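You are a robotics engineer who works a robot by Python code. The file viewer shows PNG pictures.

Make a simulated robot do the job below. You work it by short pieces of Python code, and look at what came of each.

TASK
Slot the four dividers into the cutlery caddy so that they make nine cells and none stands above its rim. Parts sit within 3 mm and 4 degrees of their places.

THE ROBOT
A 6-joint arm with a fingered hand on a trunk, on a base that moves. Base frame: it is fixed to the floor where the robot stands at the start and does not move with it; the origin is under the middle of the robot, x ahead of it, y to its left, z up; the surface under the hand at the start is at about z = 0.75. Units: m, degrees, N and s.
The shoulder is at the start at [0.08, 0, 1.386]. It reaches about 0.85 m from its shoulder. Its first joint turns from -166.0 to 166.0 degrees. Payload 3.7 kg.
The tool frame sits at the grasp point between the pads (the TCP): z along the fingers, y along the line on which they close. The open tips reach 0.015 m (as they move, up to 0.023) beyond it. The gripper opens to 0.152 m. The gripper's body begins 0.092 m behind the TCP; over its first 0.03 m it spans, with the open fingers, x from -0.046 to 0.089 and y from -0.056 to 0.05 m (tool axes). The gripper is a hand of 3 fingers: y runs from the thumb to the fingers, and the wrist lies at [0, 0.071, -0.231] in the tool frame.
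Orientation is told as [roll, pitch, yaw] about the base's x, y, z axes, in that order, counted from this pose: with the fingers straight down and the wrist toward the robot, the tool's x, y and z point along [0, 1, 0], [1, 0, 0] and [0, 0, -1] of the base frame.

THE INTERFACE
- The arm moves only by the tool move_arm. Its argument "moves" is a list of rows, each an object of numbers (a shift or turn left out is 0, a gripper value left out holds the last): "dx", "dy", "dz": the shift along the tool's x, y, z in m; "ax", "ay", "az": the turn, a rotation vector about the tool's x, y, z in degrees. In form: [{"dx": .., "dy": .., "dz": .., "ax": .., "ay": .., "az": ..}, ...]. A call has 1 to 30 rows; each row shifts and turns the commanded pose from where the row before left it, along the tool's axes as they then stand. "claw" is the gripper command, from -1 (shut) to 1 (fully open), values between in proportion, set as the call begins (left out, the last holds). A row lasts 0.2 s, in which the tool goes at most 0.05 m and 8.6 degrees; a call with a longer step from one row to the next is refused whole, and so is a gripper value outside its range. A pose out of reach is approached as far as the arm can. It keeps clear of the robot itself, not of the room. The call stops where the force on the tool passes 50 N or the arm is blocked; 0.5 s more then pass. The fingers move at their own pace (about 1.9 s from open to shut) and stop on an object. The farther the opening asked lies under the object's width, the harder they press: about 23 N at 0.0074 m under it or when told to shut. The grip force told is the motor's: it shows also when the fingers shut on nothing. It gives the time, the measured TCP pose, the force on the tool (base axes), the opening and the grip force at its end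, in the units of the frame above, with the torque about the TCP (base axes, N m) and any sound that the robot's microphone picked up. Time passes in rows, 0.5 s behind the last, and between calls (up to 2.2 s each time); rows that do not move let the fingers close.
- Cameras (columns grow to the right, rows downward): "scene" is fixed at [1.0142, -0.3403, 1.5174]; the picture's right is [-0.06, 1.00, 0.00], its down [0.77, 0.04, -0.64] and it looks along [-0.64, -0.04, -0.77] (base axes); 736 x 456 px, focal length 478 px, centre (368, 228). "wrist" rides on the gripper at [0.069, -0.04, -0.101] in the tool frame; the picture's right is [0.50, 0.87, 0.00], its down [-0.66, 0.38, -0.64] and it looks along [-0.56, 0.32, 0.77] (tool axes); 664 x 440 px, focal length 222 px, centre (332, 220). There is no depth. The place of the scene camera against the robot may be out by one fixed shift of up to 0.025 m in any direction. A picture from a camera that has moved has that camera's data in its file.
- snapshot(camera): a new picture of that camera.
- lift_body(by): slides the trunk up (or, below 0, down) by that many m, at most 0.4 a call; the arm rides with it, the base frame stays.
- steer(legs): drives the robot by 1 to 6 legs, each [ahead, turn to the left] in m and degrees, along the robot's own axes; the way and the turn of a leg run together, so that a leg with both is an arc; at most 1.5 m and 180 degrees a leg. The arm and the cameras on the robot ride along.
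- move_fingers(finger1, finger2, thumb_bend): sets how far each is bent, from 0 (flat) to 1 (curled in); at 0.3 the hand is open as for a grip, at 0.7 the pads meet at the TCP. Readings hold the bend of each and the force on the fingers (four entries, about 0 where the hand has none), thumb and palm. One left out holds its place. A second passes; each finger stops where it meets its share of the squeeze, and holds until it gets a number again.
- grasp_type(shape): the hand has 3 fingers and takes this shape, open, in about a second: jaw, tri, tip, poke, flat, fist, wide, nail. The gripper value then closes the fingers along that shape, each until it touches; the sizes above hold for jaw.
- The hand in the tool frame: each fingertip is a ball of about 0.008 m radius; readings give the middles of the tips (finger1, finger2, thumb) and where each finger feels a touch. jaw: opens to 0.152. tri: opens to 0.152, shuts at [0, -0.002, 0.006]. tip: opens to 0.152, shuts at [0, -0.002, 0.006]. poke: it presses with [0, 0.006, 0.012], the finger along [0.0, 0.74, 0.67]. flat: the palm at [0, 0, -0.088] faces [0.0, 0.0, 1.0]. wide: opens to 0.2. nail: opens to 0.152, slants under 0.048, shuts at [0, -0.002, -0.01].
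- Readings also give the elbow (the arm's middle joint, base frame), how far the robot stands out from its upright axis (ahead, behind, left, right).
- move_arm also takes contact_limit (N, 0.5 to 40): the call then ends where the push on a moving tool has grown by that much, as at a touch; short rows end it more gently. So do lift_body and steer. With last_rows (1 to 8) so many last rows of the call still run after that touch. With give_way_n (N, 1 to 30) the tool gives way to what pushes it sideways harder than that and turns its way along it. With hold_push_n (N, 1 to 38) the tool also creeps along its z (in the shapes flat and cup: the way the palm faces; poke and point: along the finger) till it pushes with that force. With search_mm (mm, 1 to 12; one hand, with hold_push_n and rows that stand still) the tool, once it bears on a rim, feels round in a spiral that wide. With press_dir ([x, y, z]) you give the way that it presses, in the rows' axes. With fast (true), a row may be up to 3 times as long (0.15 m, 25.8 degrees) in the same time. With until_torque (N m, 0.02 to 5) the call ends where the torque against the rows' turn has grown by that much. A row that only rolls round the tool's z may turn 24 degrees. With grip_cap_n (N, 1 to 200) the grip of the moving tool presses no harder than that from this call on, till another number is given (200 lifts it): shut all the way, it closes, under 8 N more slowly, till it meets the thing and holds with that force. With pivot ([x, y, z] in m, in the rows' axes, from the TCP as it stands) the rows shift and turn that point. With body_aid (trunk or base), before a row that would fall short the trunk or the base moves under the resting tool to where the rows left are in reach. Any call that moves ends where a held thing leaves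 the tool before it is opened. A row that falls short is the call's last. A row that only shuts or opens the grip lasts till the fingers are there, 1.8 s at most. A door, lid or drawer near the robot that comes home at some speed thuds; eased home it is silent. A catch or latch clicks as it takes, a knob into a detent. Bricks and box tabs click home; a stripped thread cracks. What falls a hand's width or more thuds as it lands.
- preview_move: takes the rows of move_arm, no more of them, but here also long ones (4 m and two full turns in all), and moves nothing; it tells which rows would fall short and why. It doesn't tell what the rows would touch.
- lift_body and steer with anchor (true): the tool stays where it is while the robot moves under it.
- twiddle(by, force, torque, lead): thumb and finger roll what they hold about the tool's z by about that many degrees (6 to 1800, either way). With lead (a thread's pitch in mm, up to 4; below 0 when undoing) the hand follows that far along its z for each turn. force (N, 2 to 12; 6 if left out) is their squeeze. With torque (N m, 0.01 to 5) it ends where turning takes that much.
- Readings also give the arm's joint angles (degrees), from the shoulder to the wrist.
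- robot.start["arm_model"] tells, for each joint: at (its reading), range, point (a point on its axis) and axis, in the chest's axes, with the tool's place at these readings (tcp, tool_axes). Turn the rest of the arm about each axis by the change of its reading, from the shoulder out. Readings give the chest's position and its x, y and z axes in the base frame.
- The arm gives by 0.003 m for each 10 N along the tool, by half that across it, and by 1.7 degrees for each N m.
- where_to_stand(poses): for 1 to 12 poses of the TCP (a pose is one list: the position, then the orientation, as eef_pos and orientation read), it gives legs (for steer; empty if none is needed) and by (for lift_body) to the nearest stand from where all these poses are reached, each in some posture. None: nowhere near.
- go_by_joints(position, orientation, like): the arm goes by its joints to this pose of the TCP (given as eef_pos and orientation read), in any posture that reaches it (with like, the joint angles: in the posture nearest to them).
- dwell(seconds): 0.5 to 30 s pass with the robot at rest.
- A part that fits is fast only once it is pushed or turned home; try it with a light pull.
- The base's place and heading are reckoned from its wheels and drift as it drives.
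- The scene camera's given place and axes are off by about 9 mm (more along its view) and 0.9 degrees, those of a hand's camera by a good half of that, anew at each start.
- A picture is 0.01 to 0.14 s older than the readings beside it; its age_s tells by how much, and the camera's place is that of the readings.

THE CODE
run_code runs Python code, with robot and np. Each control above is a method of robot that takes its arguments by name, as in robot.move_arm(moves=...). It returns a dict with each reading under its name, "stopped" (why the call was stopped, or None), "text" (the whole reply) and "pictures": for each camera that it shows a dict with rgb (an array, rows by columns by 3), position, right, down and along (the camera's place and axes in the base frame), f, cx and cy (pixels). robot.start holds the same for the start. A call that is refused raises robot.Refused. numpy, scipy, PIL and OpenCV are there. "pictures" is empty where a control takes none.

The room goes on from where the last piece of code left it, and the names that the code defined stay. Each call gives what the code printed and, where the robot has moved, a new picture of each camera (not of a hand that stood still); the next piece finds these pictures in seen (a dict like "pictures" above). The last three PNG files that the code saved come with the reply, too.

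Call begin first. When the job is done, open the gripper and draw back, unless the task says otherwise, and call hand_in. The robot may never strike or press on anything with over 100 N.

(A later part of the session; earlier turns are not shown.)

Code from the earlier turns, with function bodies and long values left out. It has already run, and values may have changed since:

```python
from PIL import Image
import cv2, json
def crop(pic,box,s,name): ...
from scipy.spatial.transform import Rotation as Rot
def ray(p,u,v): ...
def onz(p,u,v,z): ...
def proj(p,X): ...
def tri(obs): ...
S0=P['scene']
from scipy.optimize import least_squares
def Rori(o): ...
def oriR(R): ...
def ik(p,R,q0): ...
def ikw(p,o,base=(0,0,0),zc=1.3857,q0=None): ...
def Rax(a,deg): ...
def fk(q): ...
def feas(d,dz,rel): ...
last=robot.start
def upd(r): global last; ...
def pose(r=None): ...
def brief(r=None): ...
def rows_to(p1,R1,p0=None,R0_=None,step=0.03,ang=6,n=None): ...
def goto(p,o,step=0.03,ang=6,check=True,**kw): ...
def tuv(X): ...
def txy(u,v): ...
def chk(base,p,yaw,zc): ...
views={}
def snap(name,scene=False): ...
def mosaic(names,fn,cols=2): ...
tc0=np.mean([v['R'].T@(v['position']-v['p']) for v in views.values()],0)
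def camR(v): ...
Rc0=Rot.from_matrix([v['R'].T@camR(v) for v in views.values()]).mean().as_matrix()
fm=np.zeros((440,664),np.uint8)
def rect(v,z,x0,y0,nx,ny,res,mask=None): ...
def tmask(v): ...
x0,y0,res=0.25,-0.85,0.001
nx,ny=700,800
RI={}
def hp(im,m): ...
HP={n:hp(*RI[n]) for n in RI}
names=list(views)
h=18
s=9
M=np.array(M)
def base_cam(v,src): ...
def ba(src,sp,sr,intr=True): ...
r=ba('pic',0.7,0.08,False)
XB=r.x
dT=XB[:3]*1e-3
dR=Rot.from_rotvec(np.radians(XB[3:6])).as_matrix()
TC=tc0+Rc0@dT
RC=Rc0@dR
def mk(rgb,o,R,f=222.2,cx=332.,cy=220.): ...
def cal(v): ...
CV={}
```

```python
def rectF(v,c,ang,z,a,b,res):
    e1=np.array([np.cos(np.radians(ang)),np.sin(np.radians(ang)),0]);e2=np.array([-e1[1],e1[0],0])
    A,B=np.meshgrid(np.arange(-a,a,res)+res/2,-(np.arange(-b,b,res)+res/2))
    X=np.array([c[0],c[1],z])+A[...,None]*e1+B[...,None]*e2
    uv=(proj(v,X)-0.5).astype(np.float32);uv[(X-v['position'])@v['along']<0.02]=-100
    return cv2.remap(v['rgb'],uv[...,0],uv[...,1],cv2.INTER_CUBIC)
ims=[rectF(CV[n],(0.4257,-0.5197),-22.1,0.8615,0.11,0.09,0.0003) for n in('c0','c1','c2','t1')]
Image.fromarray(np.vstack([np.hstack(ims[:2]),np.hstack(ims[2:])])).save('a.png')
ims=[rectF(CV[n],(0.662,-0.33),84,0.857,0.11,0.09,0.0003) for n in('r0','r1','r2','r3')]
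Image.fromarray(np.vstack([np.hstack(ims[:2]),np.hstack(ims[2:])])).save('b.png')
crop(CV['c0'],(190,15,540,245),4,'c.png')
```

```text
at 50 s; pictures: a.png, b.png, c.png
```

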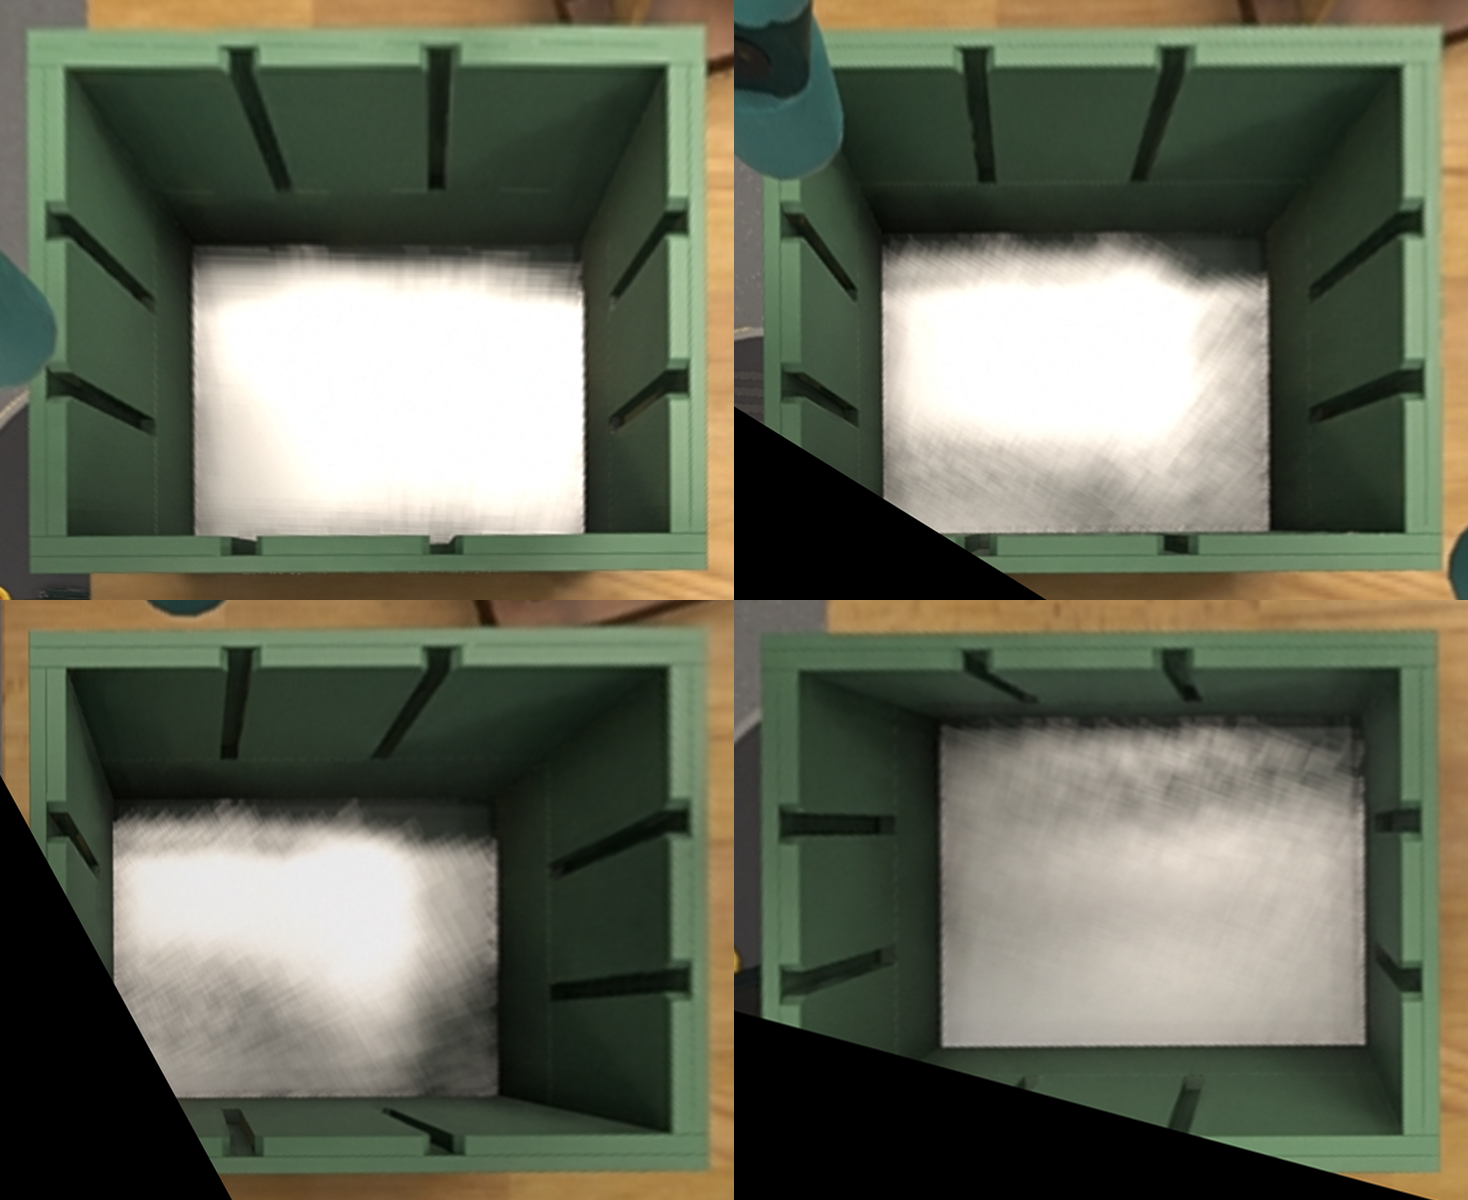

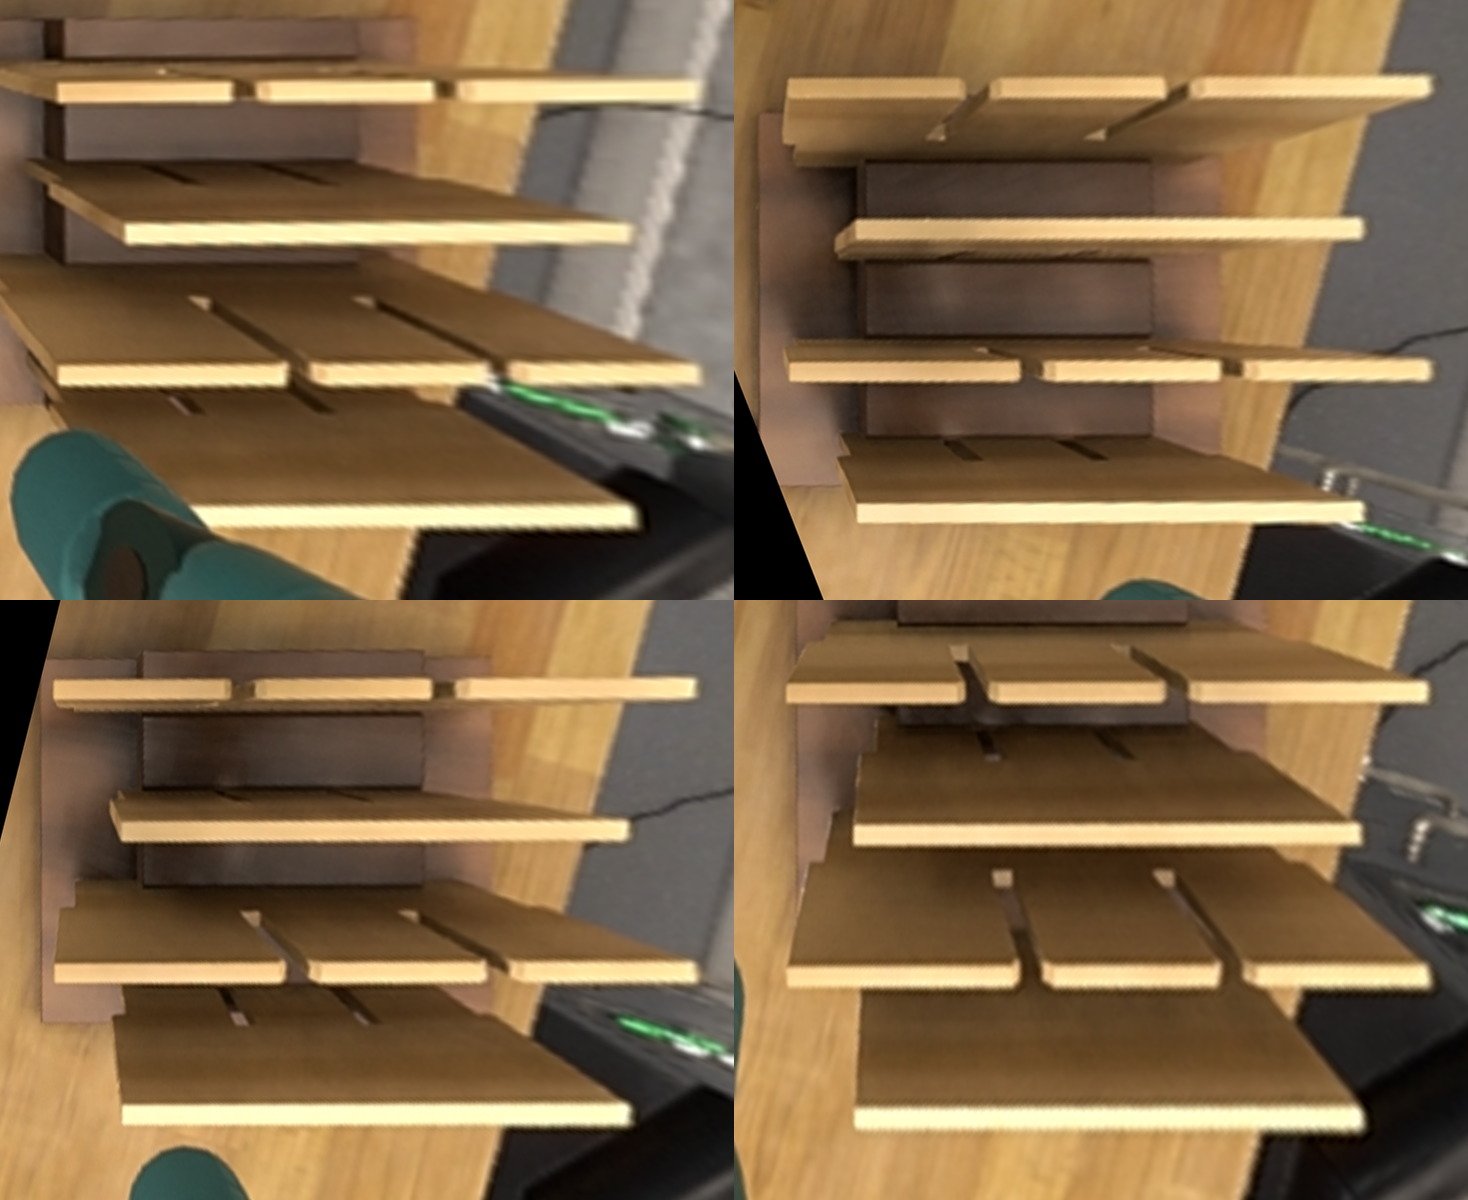

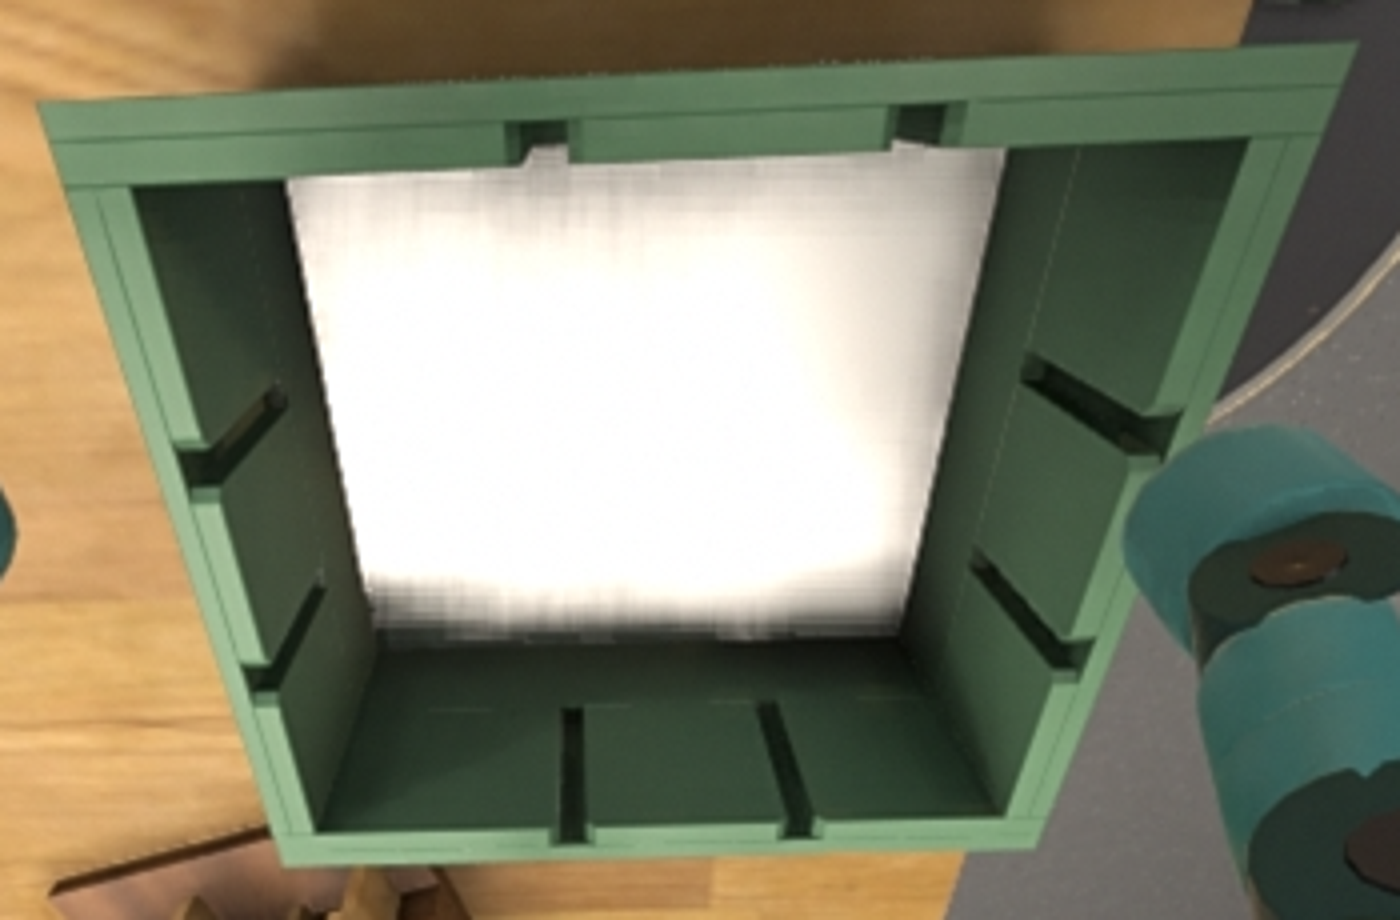

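```python
Z=dict(dx=0.)
def still(n=1,**kw): return upd(robot.move_arm(moves=[dict(Z) for _ in range(n)],**kw))
goto((0.60,-0.50,0.97),(0,0,100))
ims=[];wi=[]
for c in (-0.5,-0.7,-0.85,-1):
    r=still(1,claw=c);print(c,r['gripper_width'],r['bend'],r['fingertips'],r['grasp_force'])
    u,v=proj(S0,pose()[0]).astype(int)
    ims.append(np.array(Image.fromarray(r['pictures']['scene']['rgb']).crop((u-60,v-95,u+50,v+25)).resize((660,720),Image.BICUBIC)));wi.append(r['pictures']['wrist']['rgb'])
Image.fromarray(np.vstack([np.hstack(ims[:2]),np.hstack(ims[2:])])).save('a.png')
Image.fromarray(np.vstack([np.hstack(wi[:2]),np.hstack(wi[2:])])).save('b.png')
```

```text
-0.5 0.0364 [0.63, 0.63, 0.6] [[0.0195, 0.011, 0.0054], [-0.0198, 0.0113, 0.0048], [0.0, -0.0259, 0.0049]] 0.1
Traceback (most recent call last):
  File "code19", line 9, in <module>
    ims.append(np.array(Image.fromarray(r['pictures']['scene']['rgb']).crop((u-60,v-95,u+50,v+25)).resize((660,720),Image.BICUBIC)));wi.append(r['pictures']['wrist']['rgb'])
                                        ~~~~~~~~~~~~~^^^^^^^^^
KeyError: 'scene'
at 54 s; pictures: scene, wrist
```

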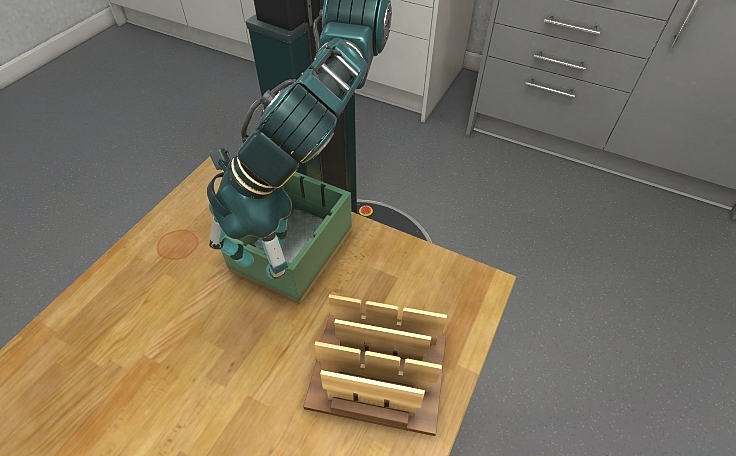

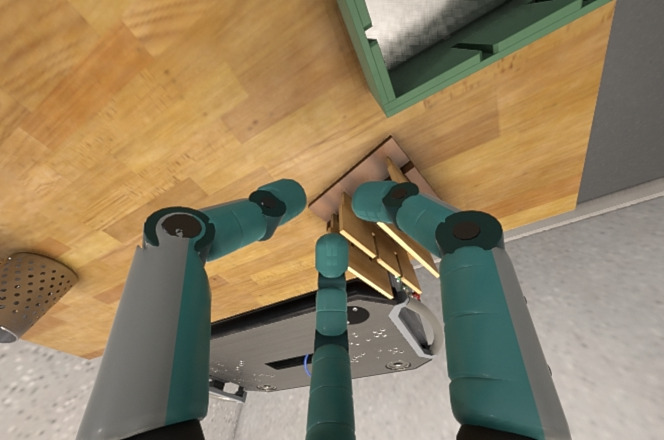

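```python
def wpic(): return robot.snapshot(camera='wrist')['pictures']['wrist']
def spic(): return robot.snapshot(camera='scene')['pictures']['scene']
def toolcam(rgb): return mk(rgb,TC,RC)
def thumbprof(rgb,res=0.0002):
    A,B=np.meshgrid(np.arange(-0.09,0.02,res),np.arange(-0.06,0.03,res))
    X=np.stack([0*A,A,B],-1);uv=(proj(toolcam(rgb),X)-0.5).astype(np.float32)
    im=cv2.remap(rgb,uv[...,0],uv[...,1],cv2.INTER_CUBIC)
    for y in np.arange(-0.09,0.021,0.01): cv2.line(im,(int((y+0.09)/res),0),(int((y+0.09)/res),999),(255,0,0) if abs(y)<1e-6 else (255,255,255),1)
    for z in np.arange(-0.06,0.031,0.01): cv2.line(im,(0,int((z+0.06)/res)),(999,int((z+0.06)/res)),(255,0,0) if abs(z)<1e-6 else (255,255,255),1)
    return im
ims=[];wi=[]
for sh,c in (('jaw',-0.7),('jaw',-0.88),('tip',-0.7),('tip',-0.88),('nail',-0.7),('nail',-0.88)):
    if last['shape']!=sh: upd(robot.grasp_type(shape=sh))
    r=still(1,claw=c);print(sh,c,r['gripper_width'],r['bend'],r['fingertips'],r['grasp_force'])
    w=wpic()['rgb'];ims.append(thumbprof(w));wi.append(w)
upd(robot.grasp_type(shape='jaw'))
Image.fromarray(np.vstack([np.hstack(ims[i:i+2]) for i in (0,2,4)])).save('a.png')
Image.fromarray(np.vstack([np.hstack(wi[i:i+2]) for i in (0,2,4)])).save('b.png')
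```

```text
jaw -0.7 0.0226 [0.65, 0.65, 0.64] [[0.0165, 0.0091, 0.0063], [-0.0164, 0.0091, 0.0058], [0.0001, -0.0185, 0.0061]] 0.0
jaw -0.88 0.0079 [0.68, 0.68, 0.68] [[0.0112, 0.0067, 0.006], [-0.0114, 0.0055, 0.006], [-0.0006, -0.0132, 0.0064]] 0.1
tip -0.7 0.0219 [0.7, 0.7, 0.64] [[0.0104, 0.0062, 0.0035], [-0.0105, 0.0061, 0.003], [0.0004, -0.0169, 0.0041]] 0.0
tip -0.88 0.009 [0.7, 0.7, 0.68] [[0.0079, 0.0047, 0.0047], [-0.0082, 0.0045, 0.0047], [0.0002, -0.0107, 0.0054]] 0.1
nail -0.7 0.0225 [0.71, 0.71, 0.56] [[0.0159, 0.0094, -0.0104], [-0.0161, 0.0088, -0.0103], [-0.0004, -0.0204, -0.0088]] 0.2
nail -0.88 0.0086 [0.75, 0.75, 0.94] [[0.0073, 0.0054, -0.0119], [-0.0079, 0.0038, -0.012], [0.0001, -0.0116, -0.0118]] 0.1
at 69 s; pictures: scene, wrist, a.png, b.png
```

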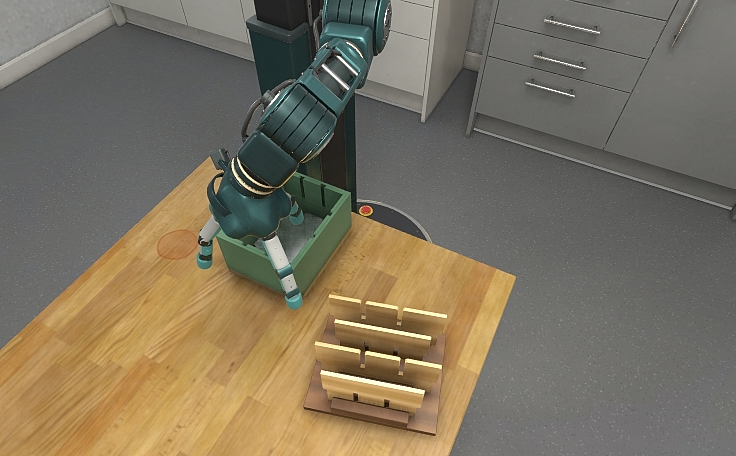

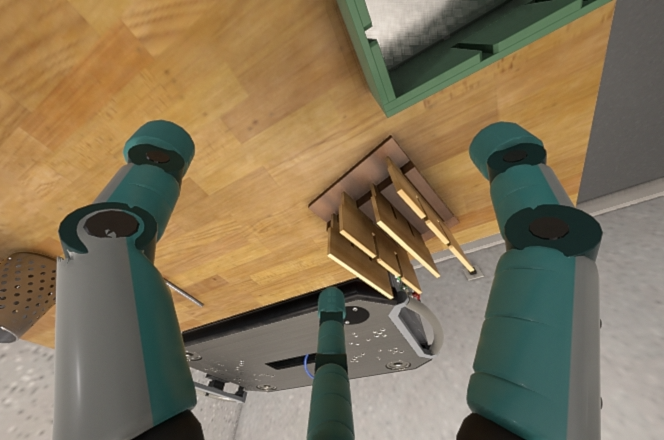

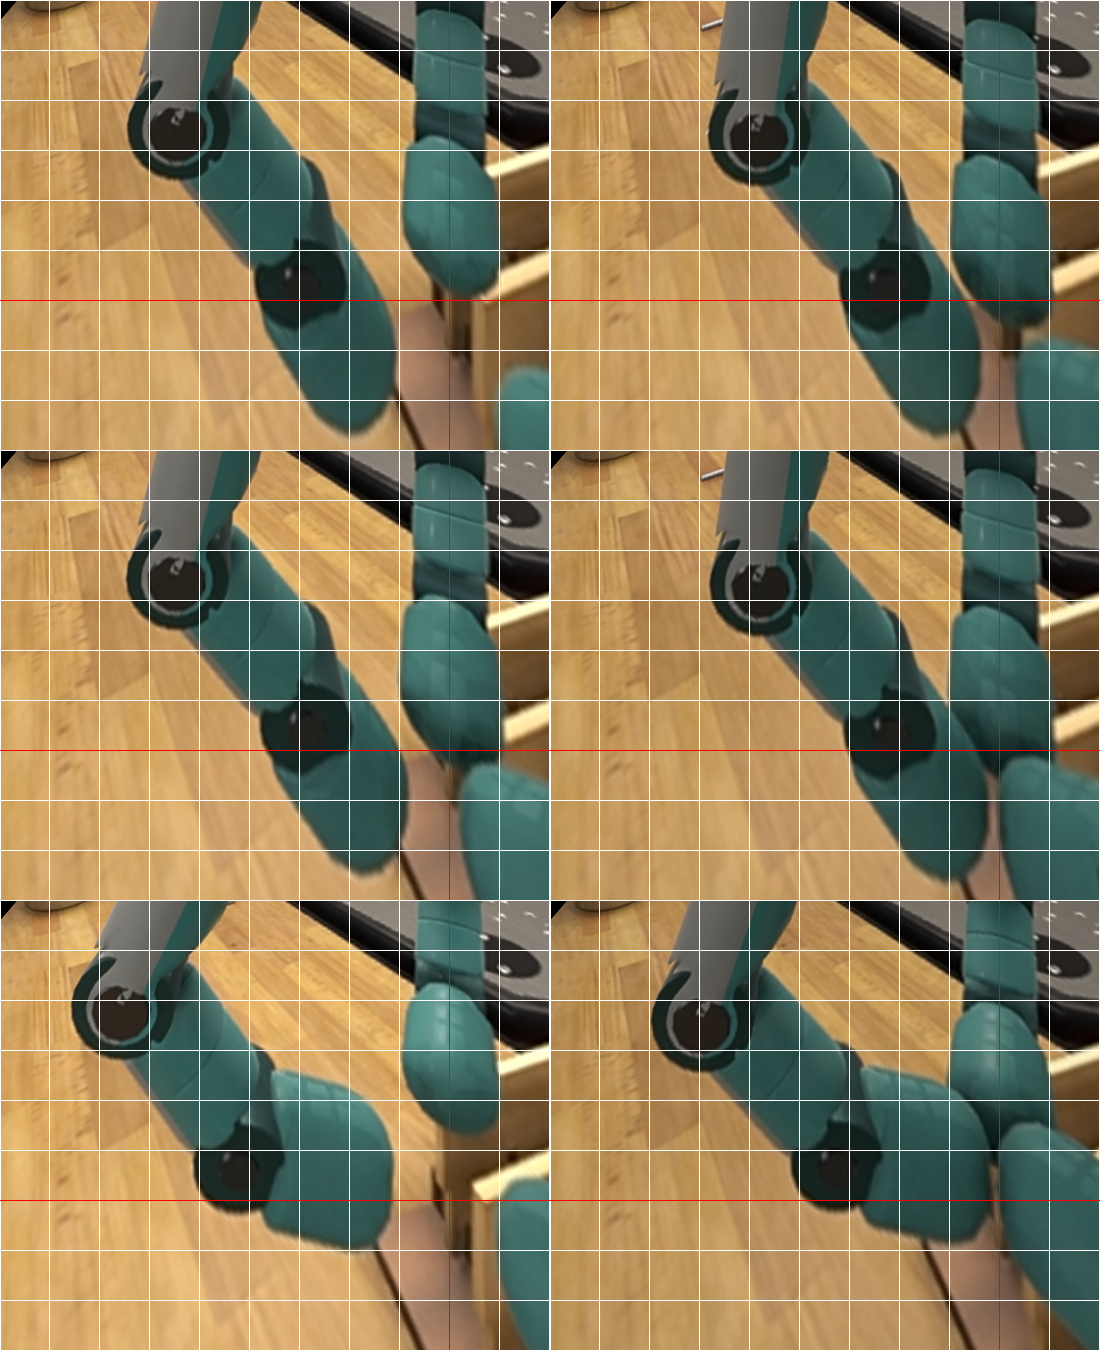

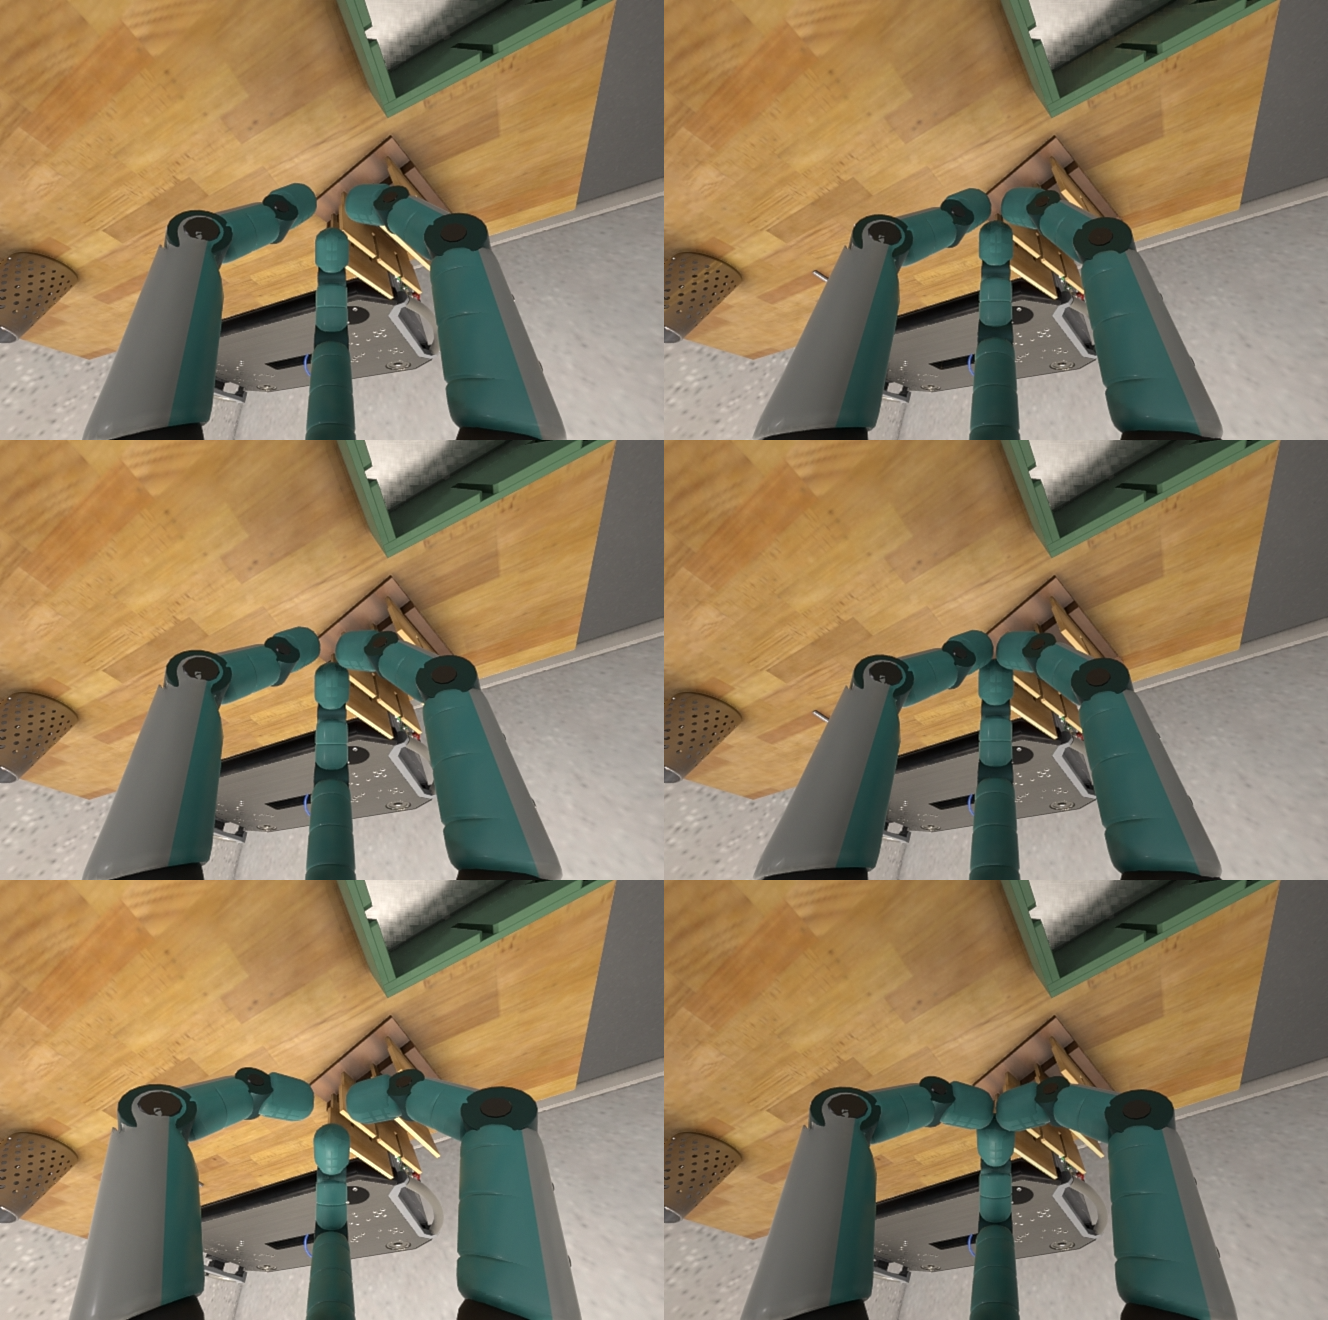

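```python
from scipy.ndimage import map_coordinates, gaussian_filter1d
def frame(x,y,z,th): 
    return np.array([x,y,z]),Rot.from_euler('z',th,degrees=True).as_matrix()
def samp(segs,sp=0.004):
    P_=[];T_=[];I=[]
    for i,(a,b,n) in enumerate(segs):
        t=(np.arange(n)+0.5)/n;P_.append(a+np.outer(t,b-a));T_.append(np.tile((b-a)/np.linalg.norm(b-a),(n,1)));I+= [i]*n
    return np.vstack(P_),np.vstack(T_),np.array(I)
def measure(cam,X,T,srch,mask=None,thr=6):
    uv=proj(cam,X);t=proj(cam,X+T*1e-4)-uv;t/=np.linalg.norm(t,axis=1,keepdims=True);nn=np.c_[-t[:,1],t[:,0]]
    H,Wd=cam['rgb'].shape[:2]
    ok=((X-cam['position'])@cam['along']>0.02)&(uv[:,0]>5)&(uv[:,0]<Wd-5)&(uv[:,1]>5)&(uv[:,1]<H-5)
    if mask is not None: ok&=mask[np.clip(uv[:,1].astype(int),0,H-1),np.clip(uv[:,0].astype(int),0,Wd-1)]==0
    s=np.arange(-srch-1,srch+1.01,0.25)
    pts=uv[:,None,None,:]+nn[:,None,None,:]*s[None,:,None,None]+t[:,None,None,:]*np.array([-1.,0,1])[None,None,:,None]-0.5
    im=cam['rgb'].astype(np.float32)
    pr=np.stack([map_coordinates(im[...,c],[pts[...,1],pts[...,0]],order=1,mode='nearest').mean(2) for c in range(3)],-1)
    g=np.linalg.norm(gaussian_filter1d(pr,2.0,axis=1,order=1,mode='nearest'),axis=2)*4
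    g2=g[:,4:-4];k=g2.argmax(1)+4;ar=np.arange(len(k))
    ok&=(k>4)&(k<len(s)-5)&(g[ar,k]>thr)
    den=g[ar,k-1]+g[ar,k+1]-2*g[ar,k];d=s[k]+0.25*np.clip(0.5*(g[ar,k-1]-g[ar,k+1])/np.where(den<0,den,-1),-1,1)
    return ok,uv+nn*d[:,None],nn
def efit(model,x0,free,cams,masks,srch=(4,2.5,1.5),prior=None,verbose=True):
    x=np.array(x0,float);free=list(free)
    for sr in srch:
        X,T,I=samp(model(x));obs=[measure(c,X,T,sr,m) for c,m in zip(cams,masks)]
        def f(y):
            xx=x.copy();xx[free]=y;X,_,_=samp(model(xx))
            e=np.concatenate([((proj(c,X)-m)*nn).sum(1)[ok] for c,(ok,m,nn) in zip(cams,obs)])
            return e if prior is None else np.r_[e,prior(xx)]
        r=least_squares(f,x[free],loss='cauchy',f_scale=0.35,x_scale='jac');x[free]=r.x
    if verbose: print('fit n',len(r.fun),'med',np.median(np.abs(r.fun)).round(2),x)
    return x
def draw(cam,segs,box,s,col=(255,0,0),im=None):
    if im is None: im=np.array(Image.fromarray(cam['rgb']).crop(box).resize(((box[2]-box[0])*s,(box[3]-box[1])*s),Image.BICUBIC))
    for a,b,*_ in segs:
        X=a+np.outer(np.linspace(0,1,12),b-a);X=X[(X-cam['position'])@cam['along']>0.02]
        if len(X)<2: continue
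        q=((proj(cam,X[[0,-1]])-box[:2])*s-0.5)*16
        cv2.line(im,tuple(int(t) for t in q[0]),tuple(int(t) for t in q[1]),col,1,cv2.LINE_AA,4)
    return im
def cadmodel(x):
    o,R=frame(*x[:4]);ao,bo,ai,bi=x[4:8];S=[]
    def add(a,b,n): S.append((o+R@np.array([*a,0]),o+R@np.array([*b,0]),n))
    for s in(-1,1):
        add((-ao+.003,s*bo),(ao-.003,s*bo),40);add((s*ao,-bo+.003),(s*ao,bo-.003),32)
        for a,b,n in((-.087,-.047,9),(-.029,.013,9),(.031,.087,12)): add((a,s*bi),(b,s*bi),n)
        for a,b,n in((-.067,-.033,8),(-.016,.016,8),(.033,.067,8)): add((s*ai,a),(s*ai,b),n)
    return S
cn=['c0','c1','c2','c3','t1','t2','t3','r0']
CAD=efit(cadmodel,[0.4257,-0.5197,0.8615,-22.1,.1017,.0812,.0902,.0703],range(8),[CV[n] for n in cn],[fm]*len(cn))
for n in cn[:5]: efit(cadmodel,CAD,[0,1,2,3],[CV[n]],[fm])
def topmodel(x,spans):
    o,R=frame(*x[:4]);a,t=x[4:6];R=R@Rot.from_euler('y',x[6],degrees=True).as_matrix();S=[]
    def add(a,b,n): S.append((o+R@np.array([*a,0]),o+R@np.array([*b,0]),n))
    for s in(-1,1):
        for p,q in spans: add((p,s*t),(q,s*t),int((q-p)/0.004))
        add((s*a,-t*.4),(s*a,t*.4),4)
    return S
spL1=[(-.093,-.046),(-.031,.014),(.030,.093)];spL2=[(-q,-p) for p,q in spL1];spS=[(-.072,.072)]
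e1=np.array([np.cos(np.radians(84)),np.sin(np.radians(84))]);e2=np.array([-e1[1],e1[0]])
DIV={};rn=['r0','r1','r2','r3','r4','t0']
for k,py,a,sp in(('L1',89,.096,spL1),('S1',230,.076,spS),('L2',371,.096,spL2),('S2',513,.076,spS)):
    c=np.array([0.662,-0.33])+e1*0.0028+e2*(300-py)*0.0003
    DIV[k]=efit(lambda x:topmodel(x,sp),[*c,0.857,84,a,.003,0],range(7),[CV[n] for n in rn],[fm]*len(rn),srch=(2,1.5,1.25))
```

```text
fit n 1346 med 0.1 [  0.4258  -0.5205   0.863  -21.8159   0.1009   0.0809   0.0899   0.0699]
fit n 242 med 0.09 [  0.4258  -0.5205   0.8629 -21.8191   0.1009   0.0809   0.0899   0.0699]
fit n 178 med 0.09 [  0.4258  -0.5205   0.863  -21.8108   0.1009   0.0809   0.0899   0.0699]
fit n 196 med 0.07 [  0.4256  -0.5204   0.863  -21.8518   0.1009   0.0809   0.0899   0.0699]
fit n 227 med 0.14 [  0.4257  -0.5202   0.8627 -21.764    0.1009   0.0809   0.0899   0.0699]
fit n 178 med 0.07 [  0.4257  -0.5205   0.863  -21.8229   0.1009   0.0809   0.0899   0.0699]
fit n 492 med 0.09 [ 0.5995 -0.3223  0.8596 84.1495  0.0951  0.003   0.0202]
fit n 478 med 0.09 [ 0.6412 -0.3267  0.8598 84.1373  0.075   0.0031  0.0508]
fit n 492 med 0.11 [ 0.683  -0.3309  0.8597 84.2113  0.0949  0.0031 -0.1253]
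fit n 459 med 0.1 [ 0.7246 -0.335   0.8598 84.0195  0.0751  0.0031  0.0063]
at 69 s; pictures: none, as the robot has not moved
```

```python
def rectP(v,o,ex,ey,xr,yr,res,grid=0.01):
    A,B=np.meshgrid(np.arange(xr[0],xr[1],res)+res/2,np.arange(yr[1],yr[0],-res)-res/2)
    X=o+A[...,None]*ex+B[...,None]*ey
    uv=(proj(v,X)-0.5).astype(np.float32);uv[(X-v['position'])@v['along']<0.02]=-100
    im=cv2.remap(v['rgb'],uv[...,0],uv[...,1],cv2.INTER_CUBIC)
    if grid:
        for a in np.arange(np.ceil(xr[0]/grid),xr[1]/grid):
            for b in np.arange(np.ceil(yr[0]/grid),yr[1]/grid):
                cv2.circle(im,(int((a*grid-xr[0])/res),int((yr[1]-b*grid)/res)),2 if a==0 or b==0 else 1,(255,0,0) if a==0 or b==0 else (0,255,255),-1)
    return im
o,R=frame(*CAD[:4]);ez=np.array([0,0,1.])
g=lambda im:(255*(im/255.)**0.6).astype(np.uint8)
a=rectP(CV['c0'],o+R[:,1]*0.07,R[:,0],ez,(-.1,.1),(-.115,.01),0.00025)
b=rectP(CV['c2'],o+R[:,0]*0.09,-R[:,1],ez,(-.1,.1),(-.115,.01),0.00025)
c=rectP(CV['c3'],o-R[:,0]*0.09,R[:,1],ez,(-.1,.1),(-.115,.01),0.00025)
d=rectP(CV['c1'],o+R[:,1]*0.07,R[:,0],ez,(-.1,.1),(-.115,.01),0.00025)
Image.fromarray(g(np.vstack([np.hstack([a,b]),np.hstack([d,c])]))).save('a.png')
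ims=[]
for k,n in(('L1','r4'),('L1','t0'),('S2','r1'),('L1','t2')):
    o,R=frame(*DIV[k][:4]);ims.append(rectP(CV[n],o+R[:,1]*0.003,R[:,0],ez,(-.1,.1),(-.115,.01),0.00025))
Image.fromarray(np.vstack([np.hstack(ims[:2]),np.hstack(ims[2:])])).save('b.png')
```

```text
at 69 s; pictures: a.png, b.png
```

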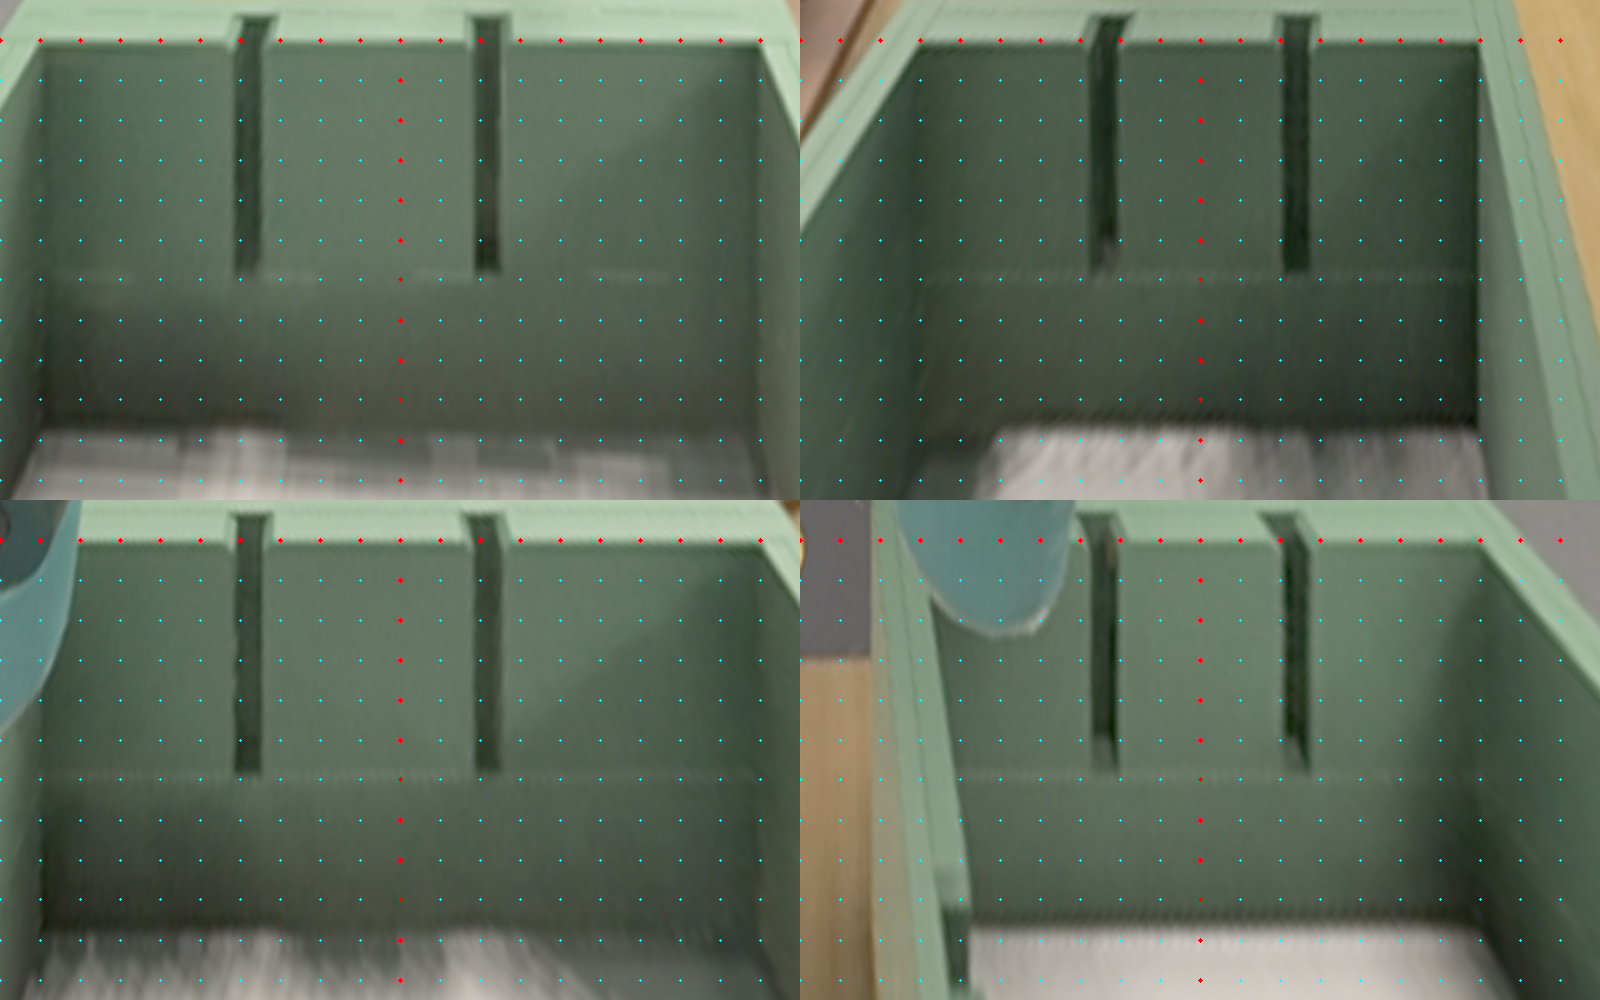

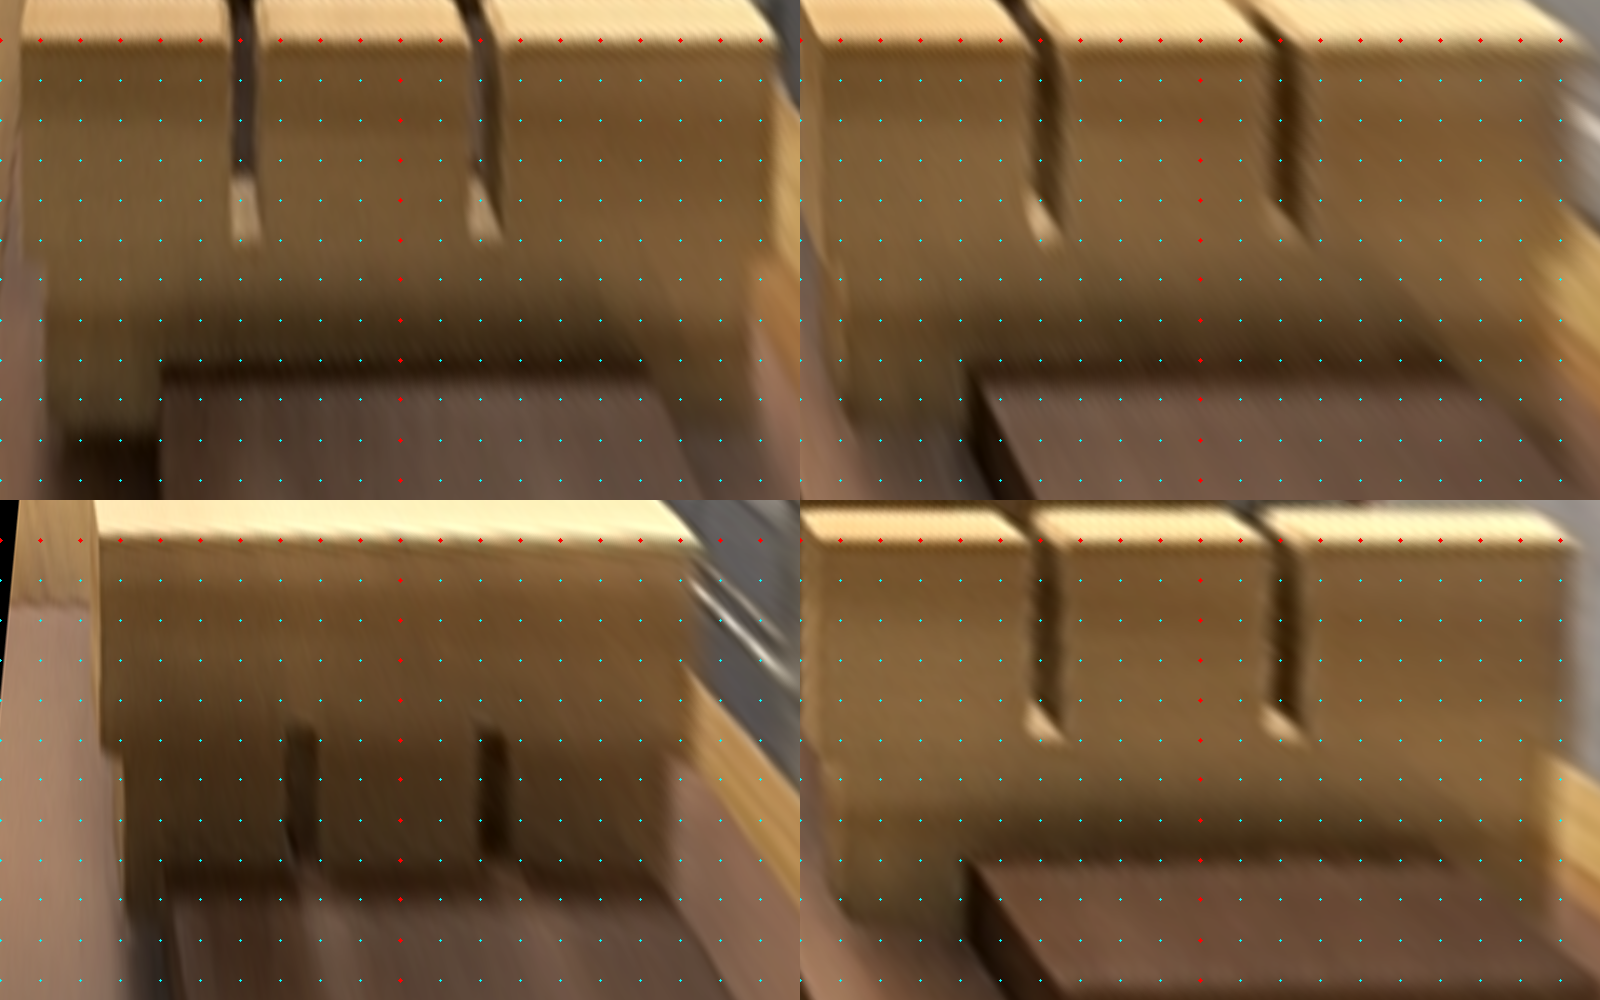

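```python
def fingermask(rgb):
    hsv=cv2.cvtColor(rgb,cv2.COLOR_RGB2HSV)
    m=((hsv[...,0]>76)&(hsv[...,0]<100)&(hsv[...,1]>70)).astype(np.uint8)
    m=cv2.morphologyEx(m,cv2.MORPH_OPEN,np.ones((3,3),np.uint8));m=cv2.morphologyEx(m,cv2.MORPH_CLOSE,np.ones((11,11),np.uint8))
    for poly in [[(78,440),(150,245),(160,215),(195,203),(235,215),(232,260),(215,440)],[(445,440),(425,280),(412,235),(430,212),(465,212),(490,245),(560,440)],[(303,440),(312,260),(352,260),(358,440)]]:
        cv2.fillPoly(m,[np.array(poly)],1)
    return cv2.dilate(m,np.ones((7,7),np.uint8))
def look():
    c=cal(wpic());R=camR(c);c['Rt']=R@RC.T;c['pt']=c['position']-c['Rt']@TC;c['mask']=fingermask(c['rgb']);return c
def grasp_pose(D,s=0.,depth=0.006):
    o,R=frame(*D[:4]);yaw=D[3]+90;Rt=Rori([0,0,yaw])
    return o+R[:,0]*s+Rt[:,1]*0.0036-ez*depth,yaw
def rel(c,p1,R1,**kw):
    # move by the difference between the tool pose belonging to picture c and the target
    rows=rows_to(np.array(p1),R1,c['pt'],c['Rt'],step=kw.pop('step',0.02),ang=kw.pop('ang',5),n=kw.pop('n',None))
    return upd(robot.move_arm(moves=rows,**kw))
still(1,claw=-0.7)
pg,yaw=grasp_pose(DIV['L1'],-0.004)
goto(pg+[0,0,0.10],(0,0,yaw));brief()
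goto(pg+[0,0,0.035],(0,0,yaw),step=0.02);brief()
c=look();D=efit(lambda x:topmodel(x,spL1),DIV['L1'],[0,1,2,3],[c],[c['mask']],srch=(4,2.5,1.5))
print(c['pt'],oriR(c['Rt']),grasp_pose(D,-0.004),last['fingertips'])
Image.fromarray(draw(c,topmodel(D,spL1),(200,20,500,340),3)).save('a.png')
```

```text
p [ 0.5948 -0.326   0.9532] o [0.5, 0.1, 174.2] F [-0.2, 0.1, 0.8] T [-0.01, -0.01, -0.01] w 0.0215 g 0.0 q [57.7, 22.5, 0.0, 84.5, -8.9, -67.8, -167.4] stop None
p [ 0.5949 -0.3253  0.89  ] o [-0.1, -0.2, 174.0] F [-0.1, -0.6, -0.2] T [-0.01, 0.03, 0.03] w 0.0215 g 0.0 q [58.1, 22.0, 0.0, 71.5, -9.3, -54.7, -165.1] stop None
numpy/_core/fromnumeric.py:3860: RuntimeWarning: Mean of empty slice.
  return _methods._mean(a, axis=axis, dtype=dtype,
numpy/_core/_methods.py:144: RuntimeWarning: invalid value encountered in scalar divide
  ret = ret.dtype.type(ret / rcount)
fit n 0 med nan [ 0.6368  0.0519  0.8502 84.5088  0.0951  0.003   0.0202]
[ 0.5957 -0.3254  0.8903] [ -0.2332  -0.2233 174.0861] (array([0.6328, 0.0482, 0.8442]), np.float64(174.50880782470574)) [[0.0172, 0.0098, 0.0061], [-0.0174, 0.01, 0.0056], [0.0005, -0.0203, 0.0053]]
at 76 s; pictures: scene, wrist, a.png
```

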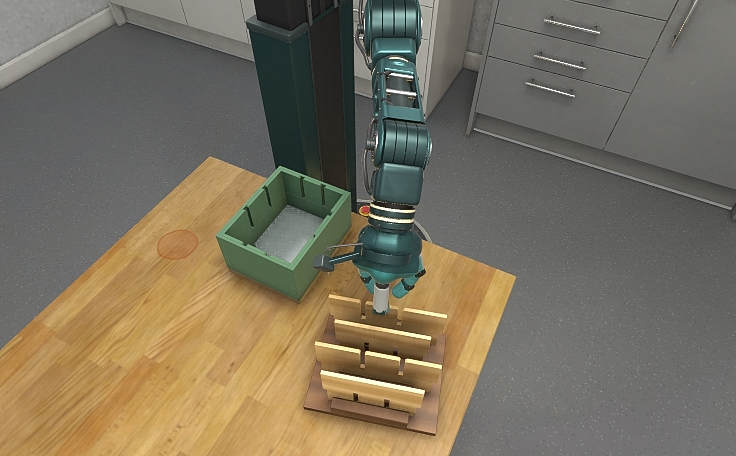

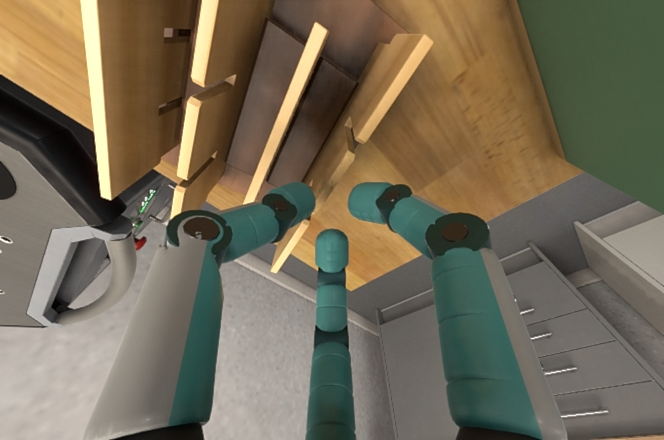

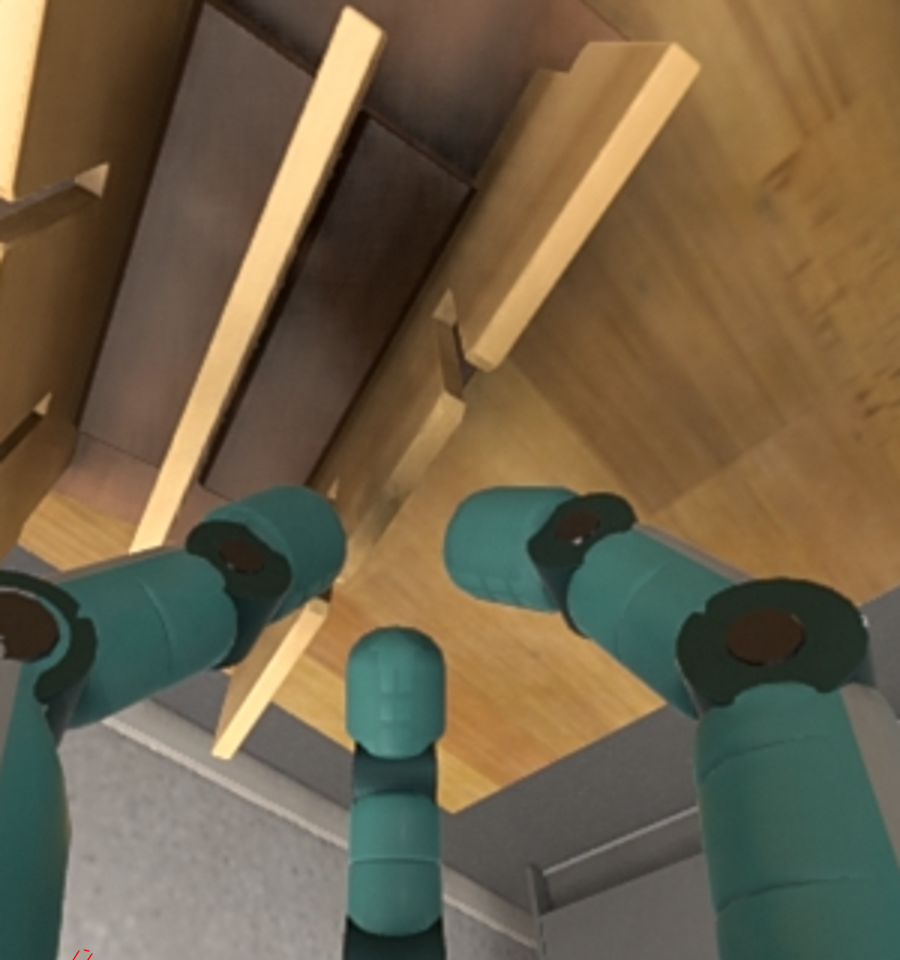

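```python
SP={'L1':spL1,'L2':spL2,'S1':spS,'S2':spS}
for k in DIV: DIV[k][4]=0.095 if k[0]=='L' else 0.075;DIV[k][5]=0.003
def finish(c):
    R=camR(c);c['Rt']=R@RC.T;c['pt']=c['position']-c['Rt']@TC;return c
def movecam(c,y):
    R=Rot.from_rotvec(np.radians(y[3:])).as_matrix();d=dict(c)
    d['position']=c['pt']+R@(c['position']-c['pt'])+y[:3]*1e-3
    for k in('right','down','along'): d[k]=R@c[k]
    return d
def localize(c,segs,sig=(1,1,1,.1,.1,.1),srch=(4,2.5,1.5),verbose=True):
    y=np.zeros(6);X,T,I=samp(segs);sig=np.array(sig,float)
    for sr in srch:
        ok,m,nn=measure(movecam(c,y),X,T,sr,c['mask'])
        def f(y):
            e=((proj(movecam(c,y),X)-m)*nn).sum(1)[ok];s=max(0.35,sr/6)
            return np.r_[np.sign(e)*np.sqrt(np.log1p((e/s)**2))*s/0.7,y/sig]
        r=least_squares(f,y);y=r.x
    e=((proj(movecam(c,y),X)-m)*nn).sum(1)[ok]
    if verbose: print('loc n',ok.sum(),'of',len(ok),'med',np.median(np.abs(e)).round(2),'corr',y.round(2))
    return finish(movecam(c,y))
def racksegs(keys): return sum([topmodel(DIV[k],SP[k]) for k in keys],[])
c2=localize(c,racksegs(DIV));print(c2['pt'],oriR(c2['Rt']),pg,yaw)
Image.fromarray(draw(c2,racksegs(DIV),(70,0,470,300),3)).save('a.png')
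```

```text
loc n 229 of 324 med 0.12 corr [-1.21 -1.    0.14 -0.06  0.01 -0.05]
[ 0.5945 -0.3264  0.8905] [ -0.1703  -0.225  174.0406] [ 0.5955 -0.3259  0.8536] 174.149452602076
at 76 s; pictures: a.png
```

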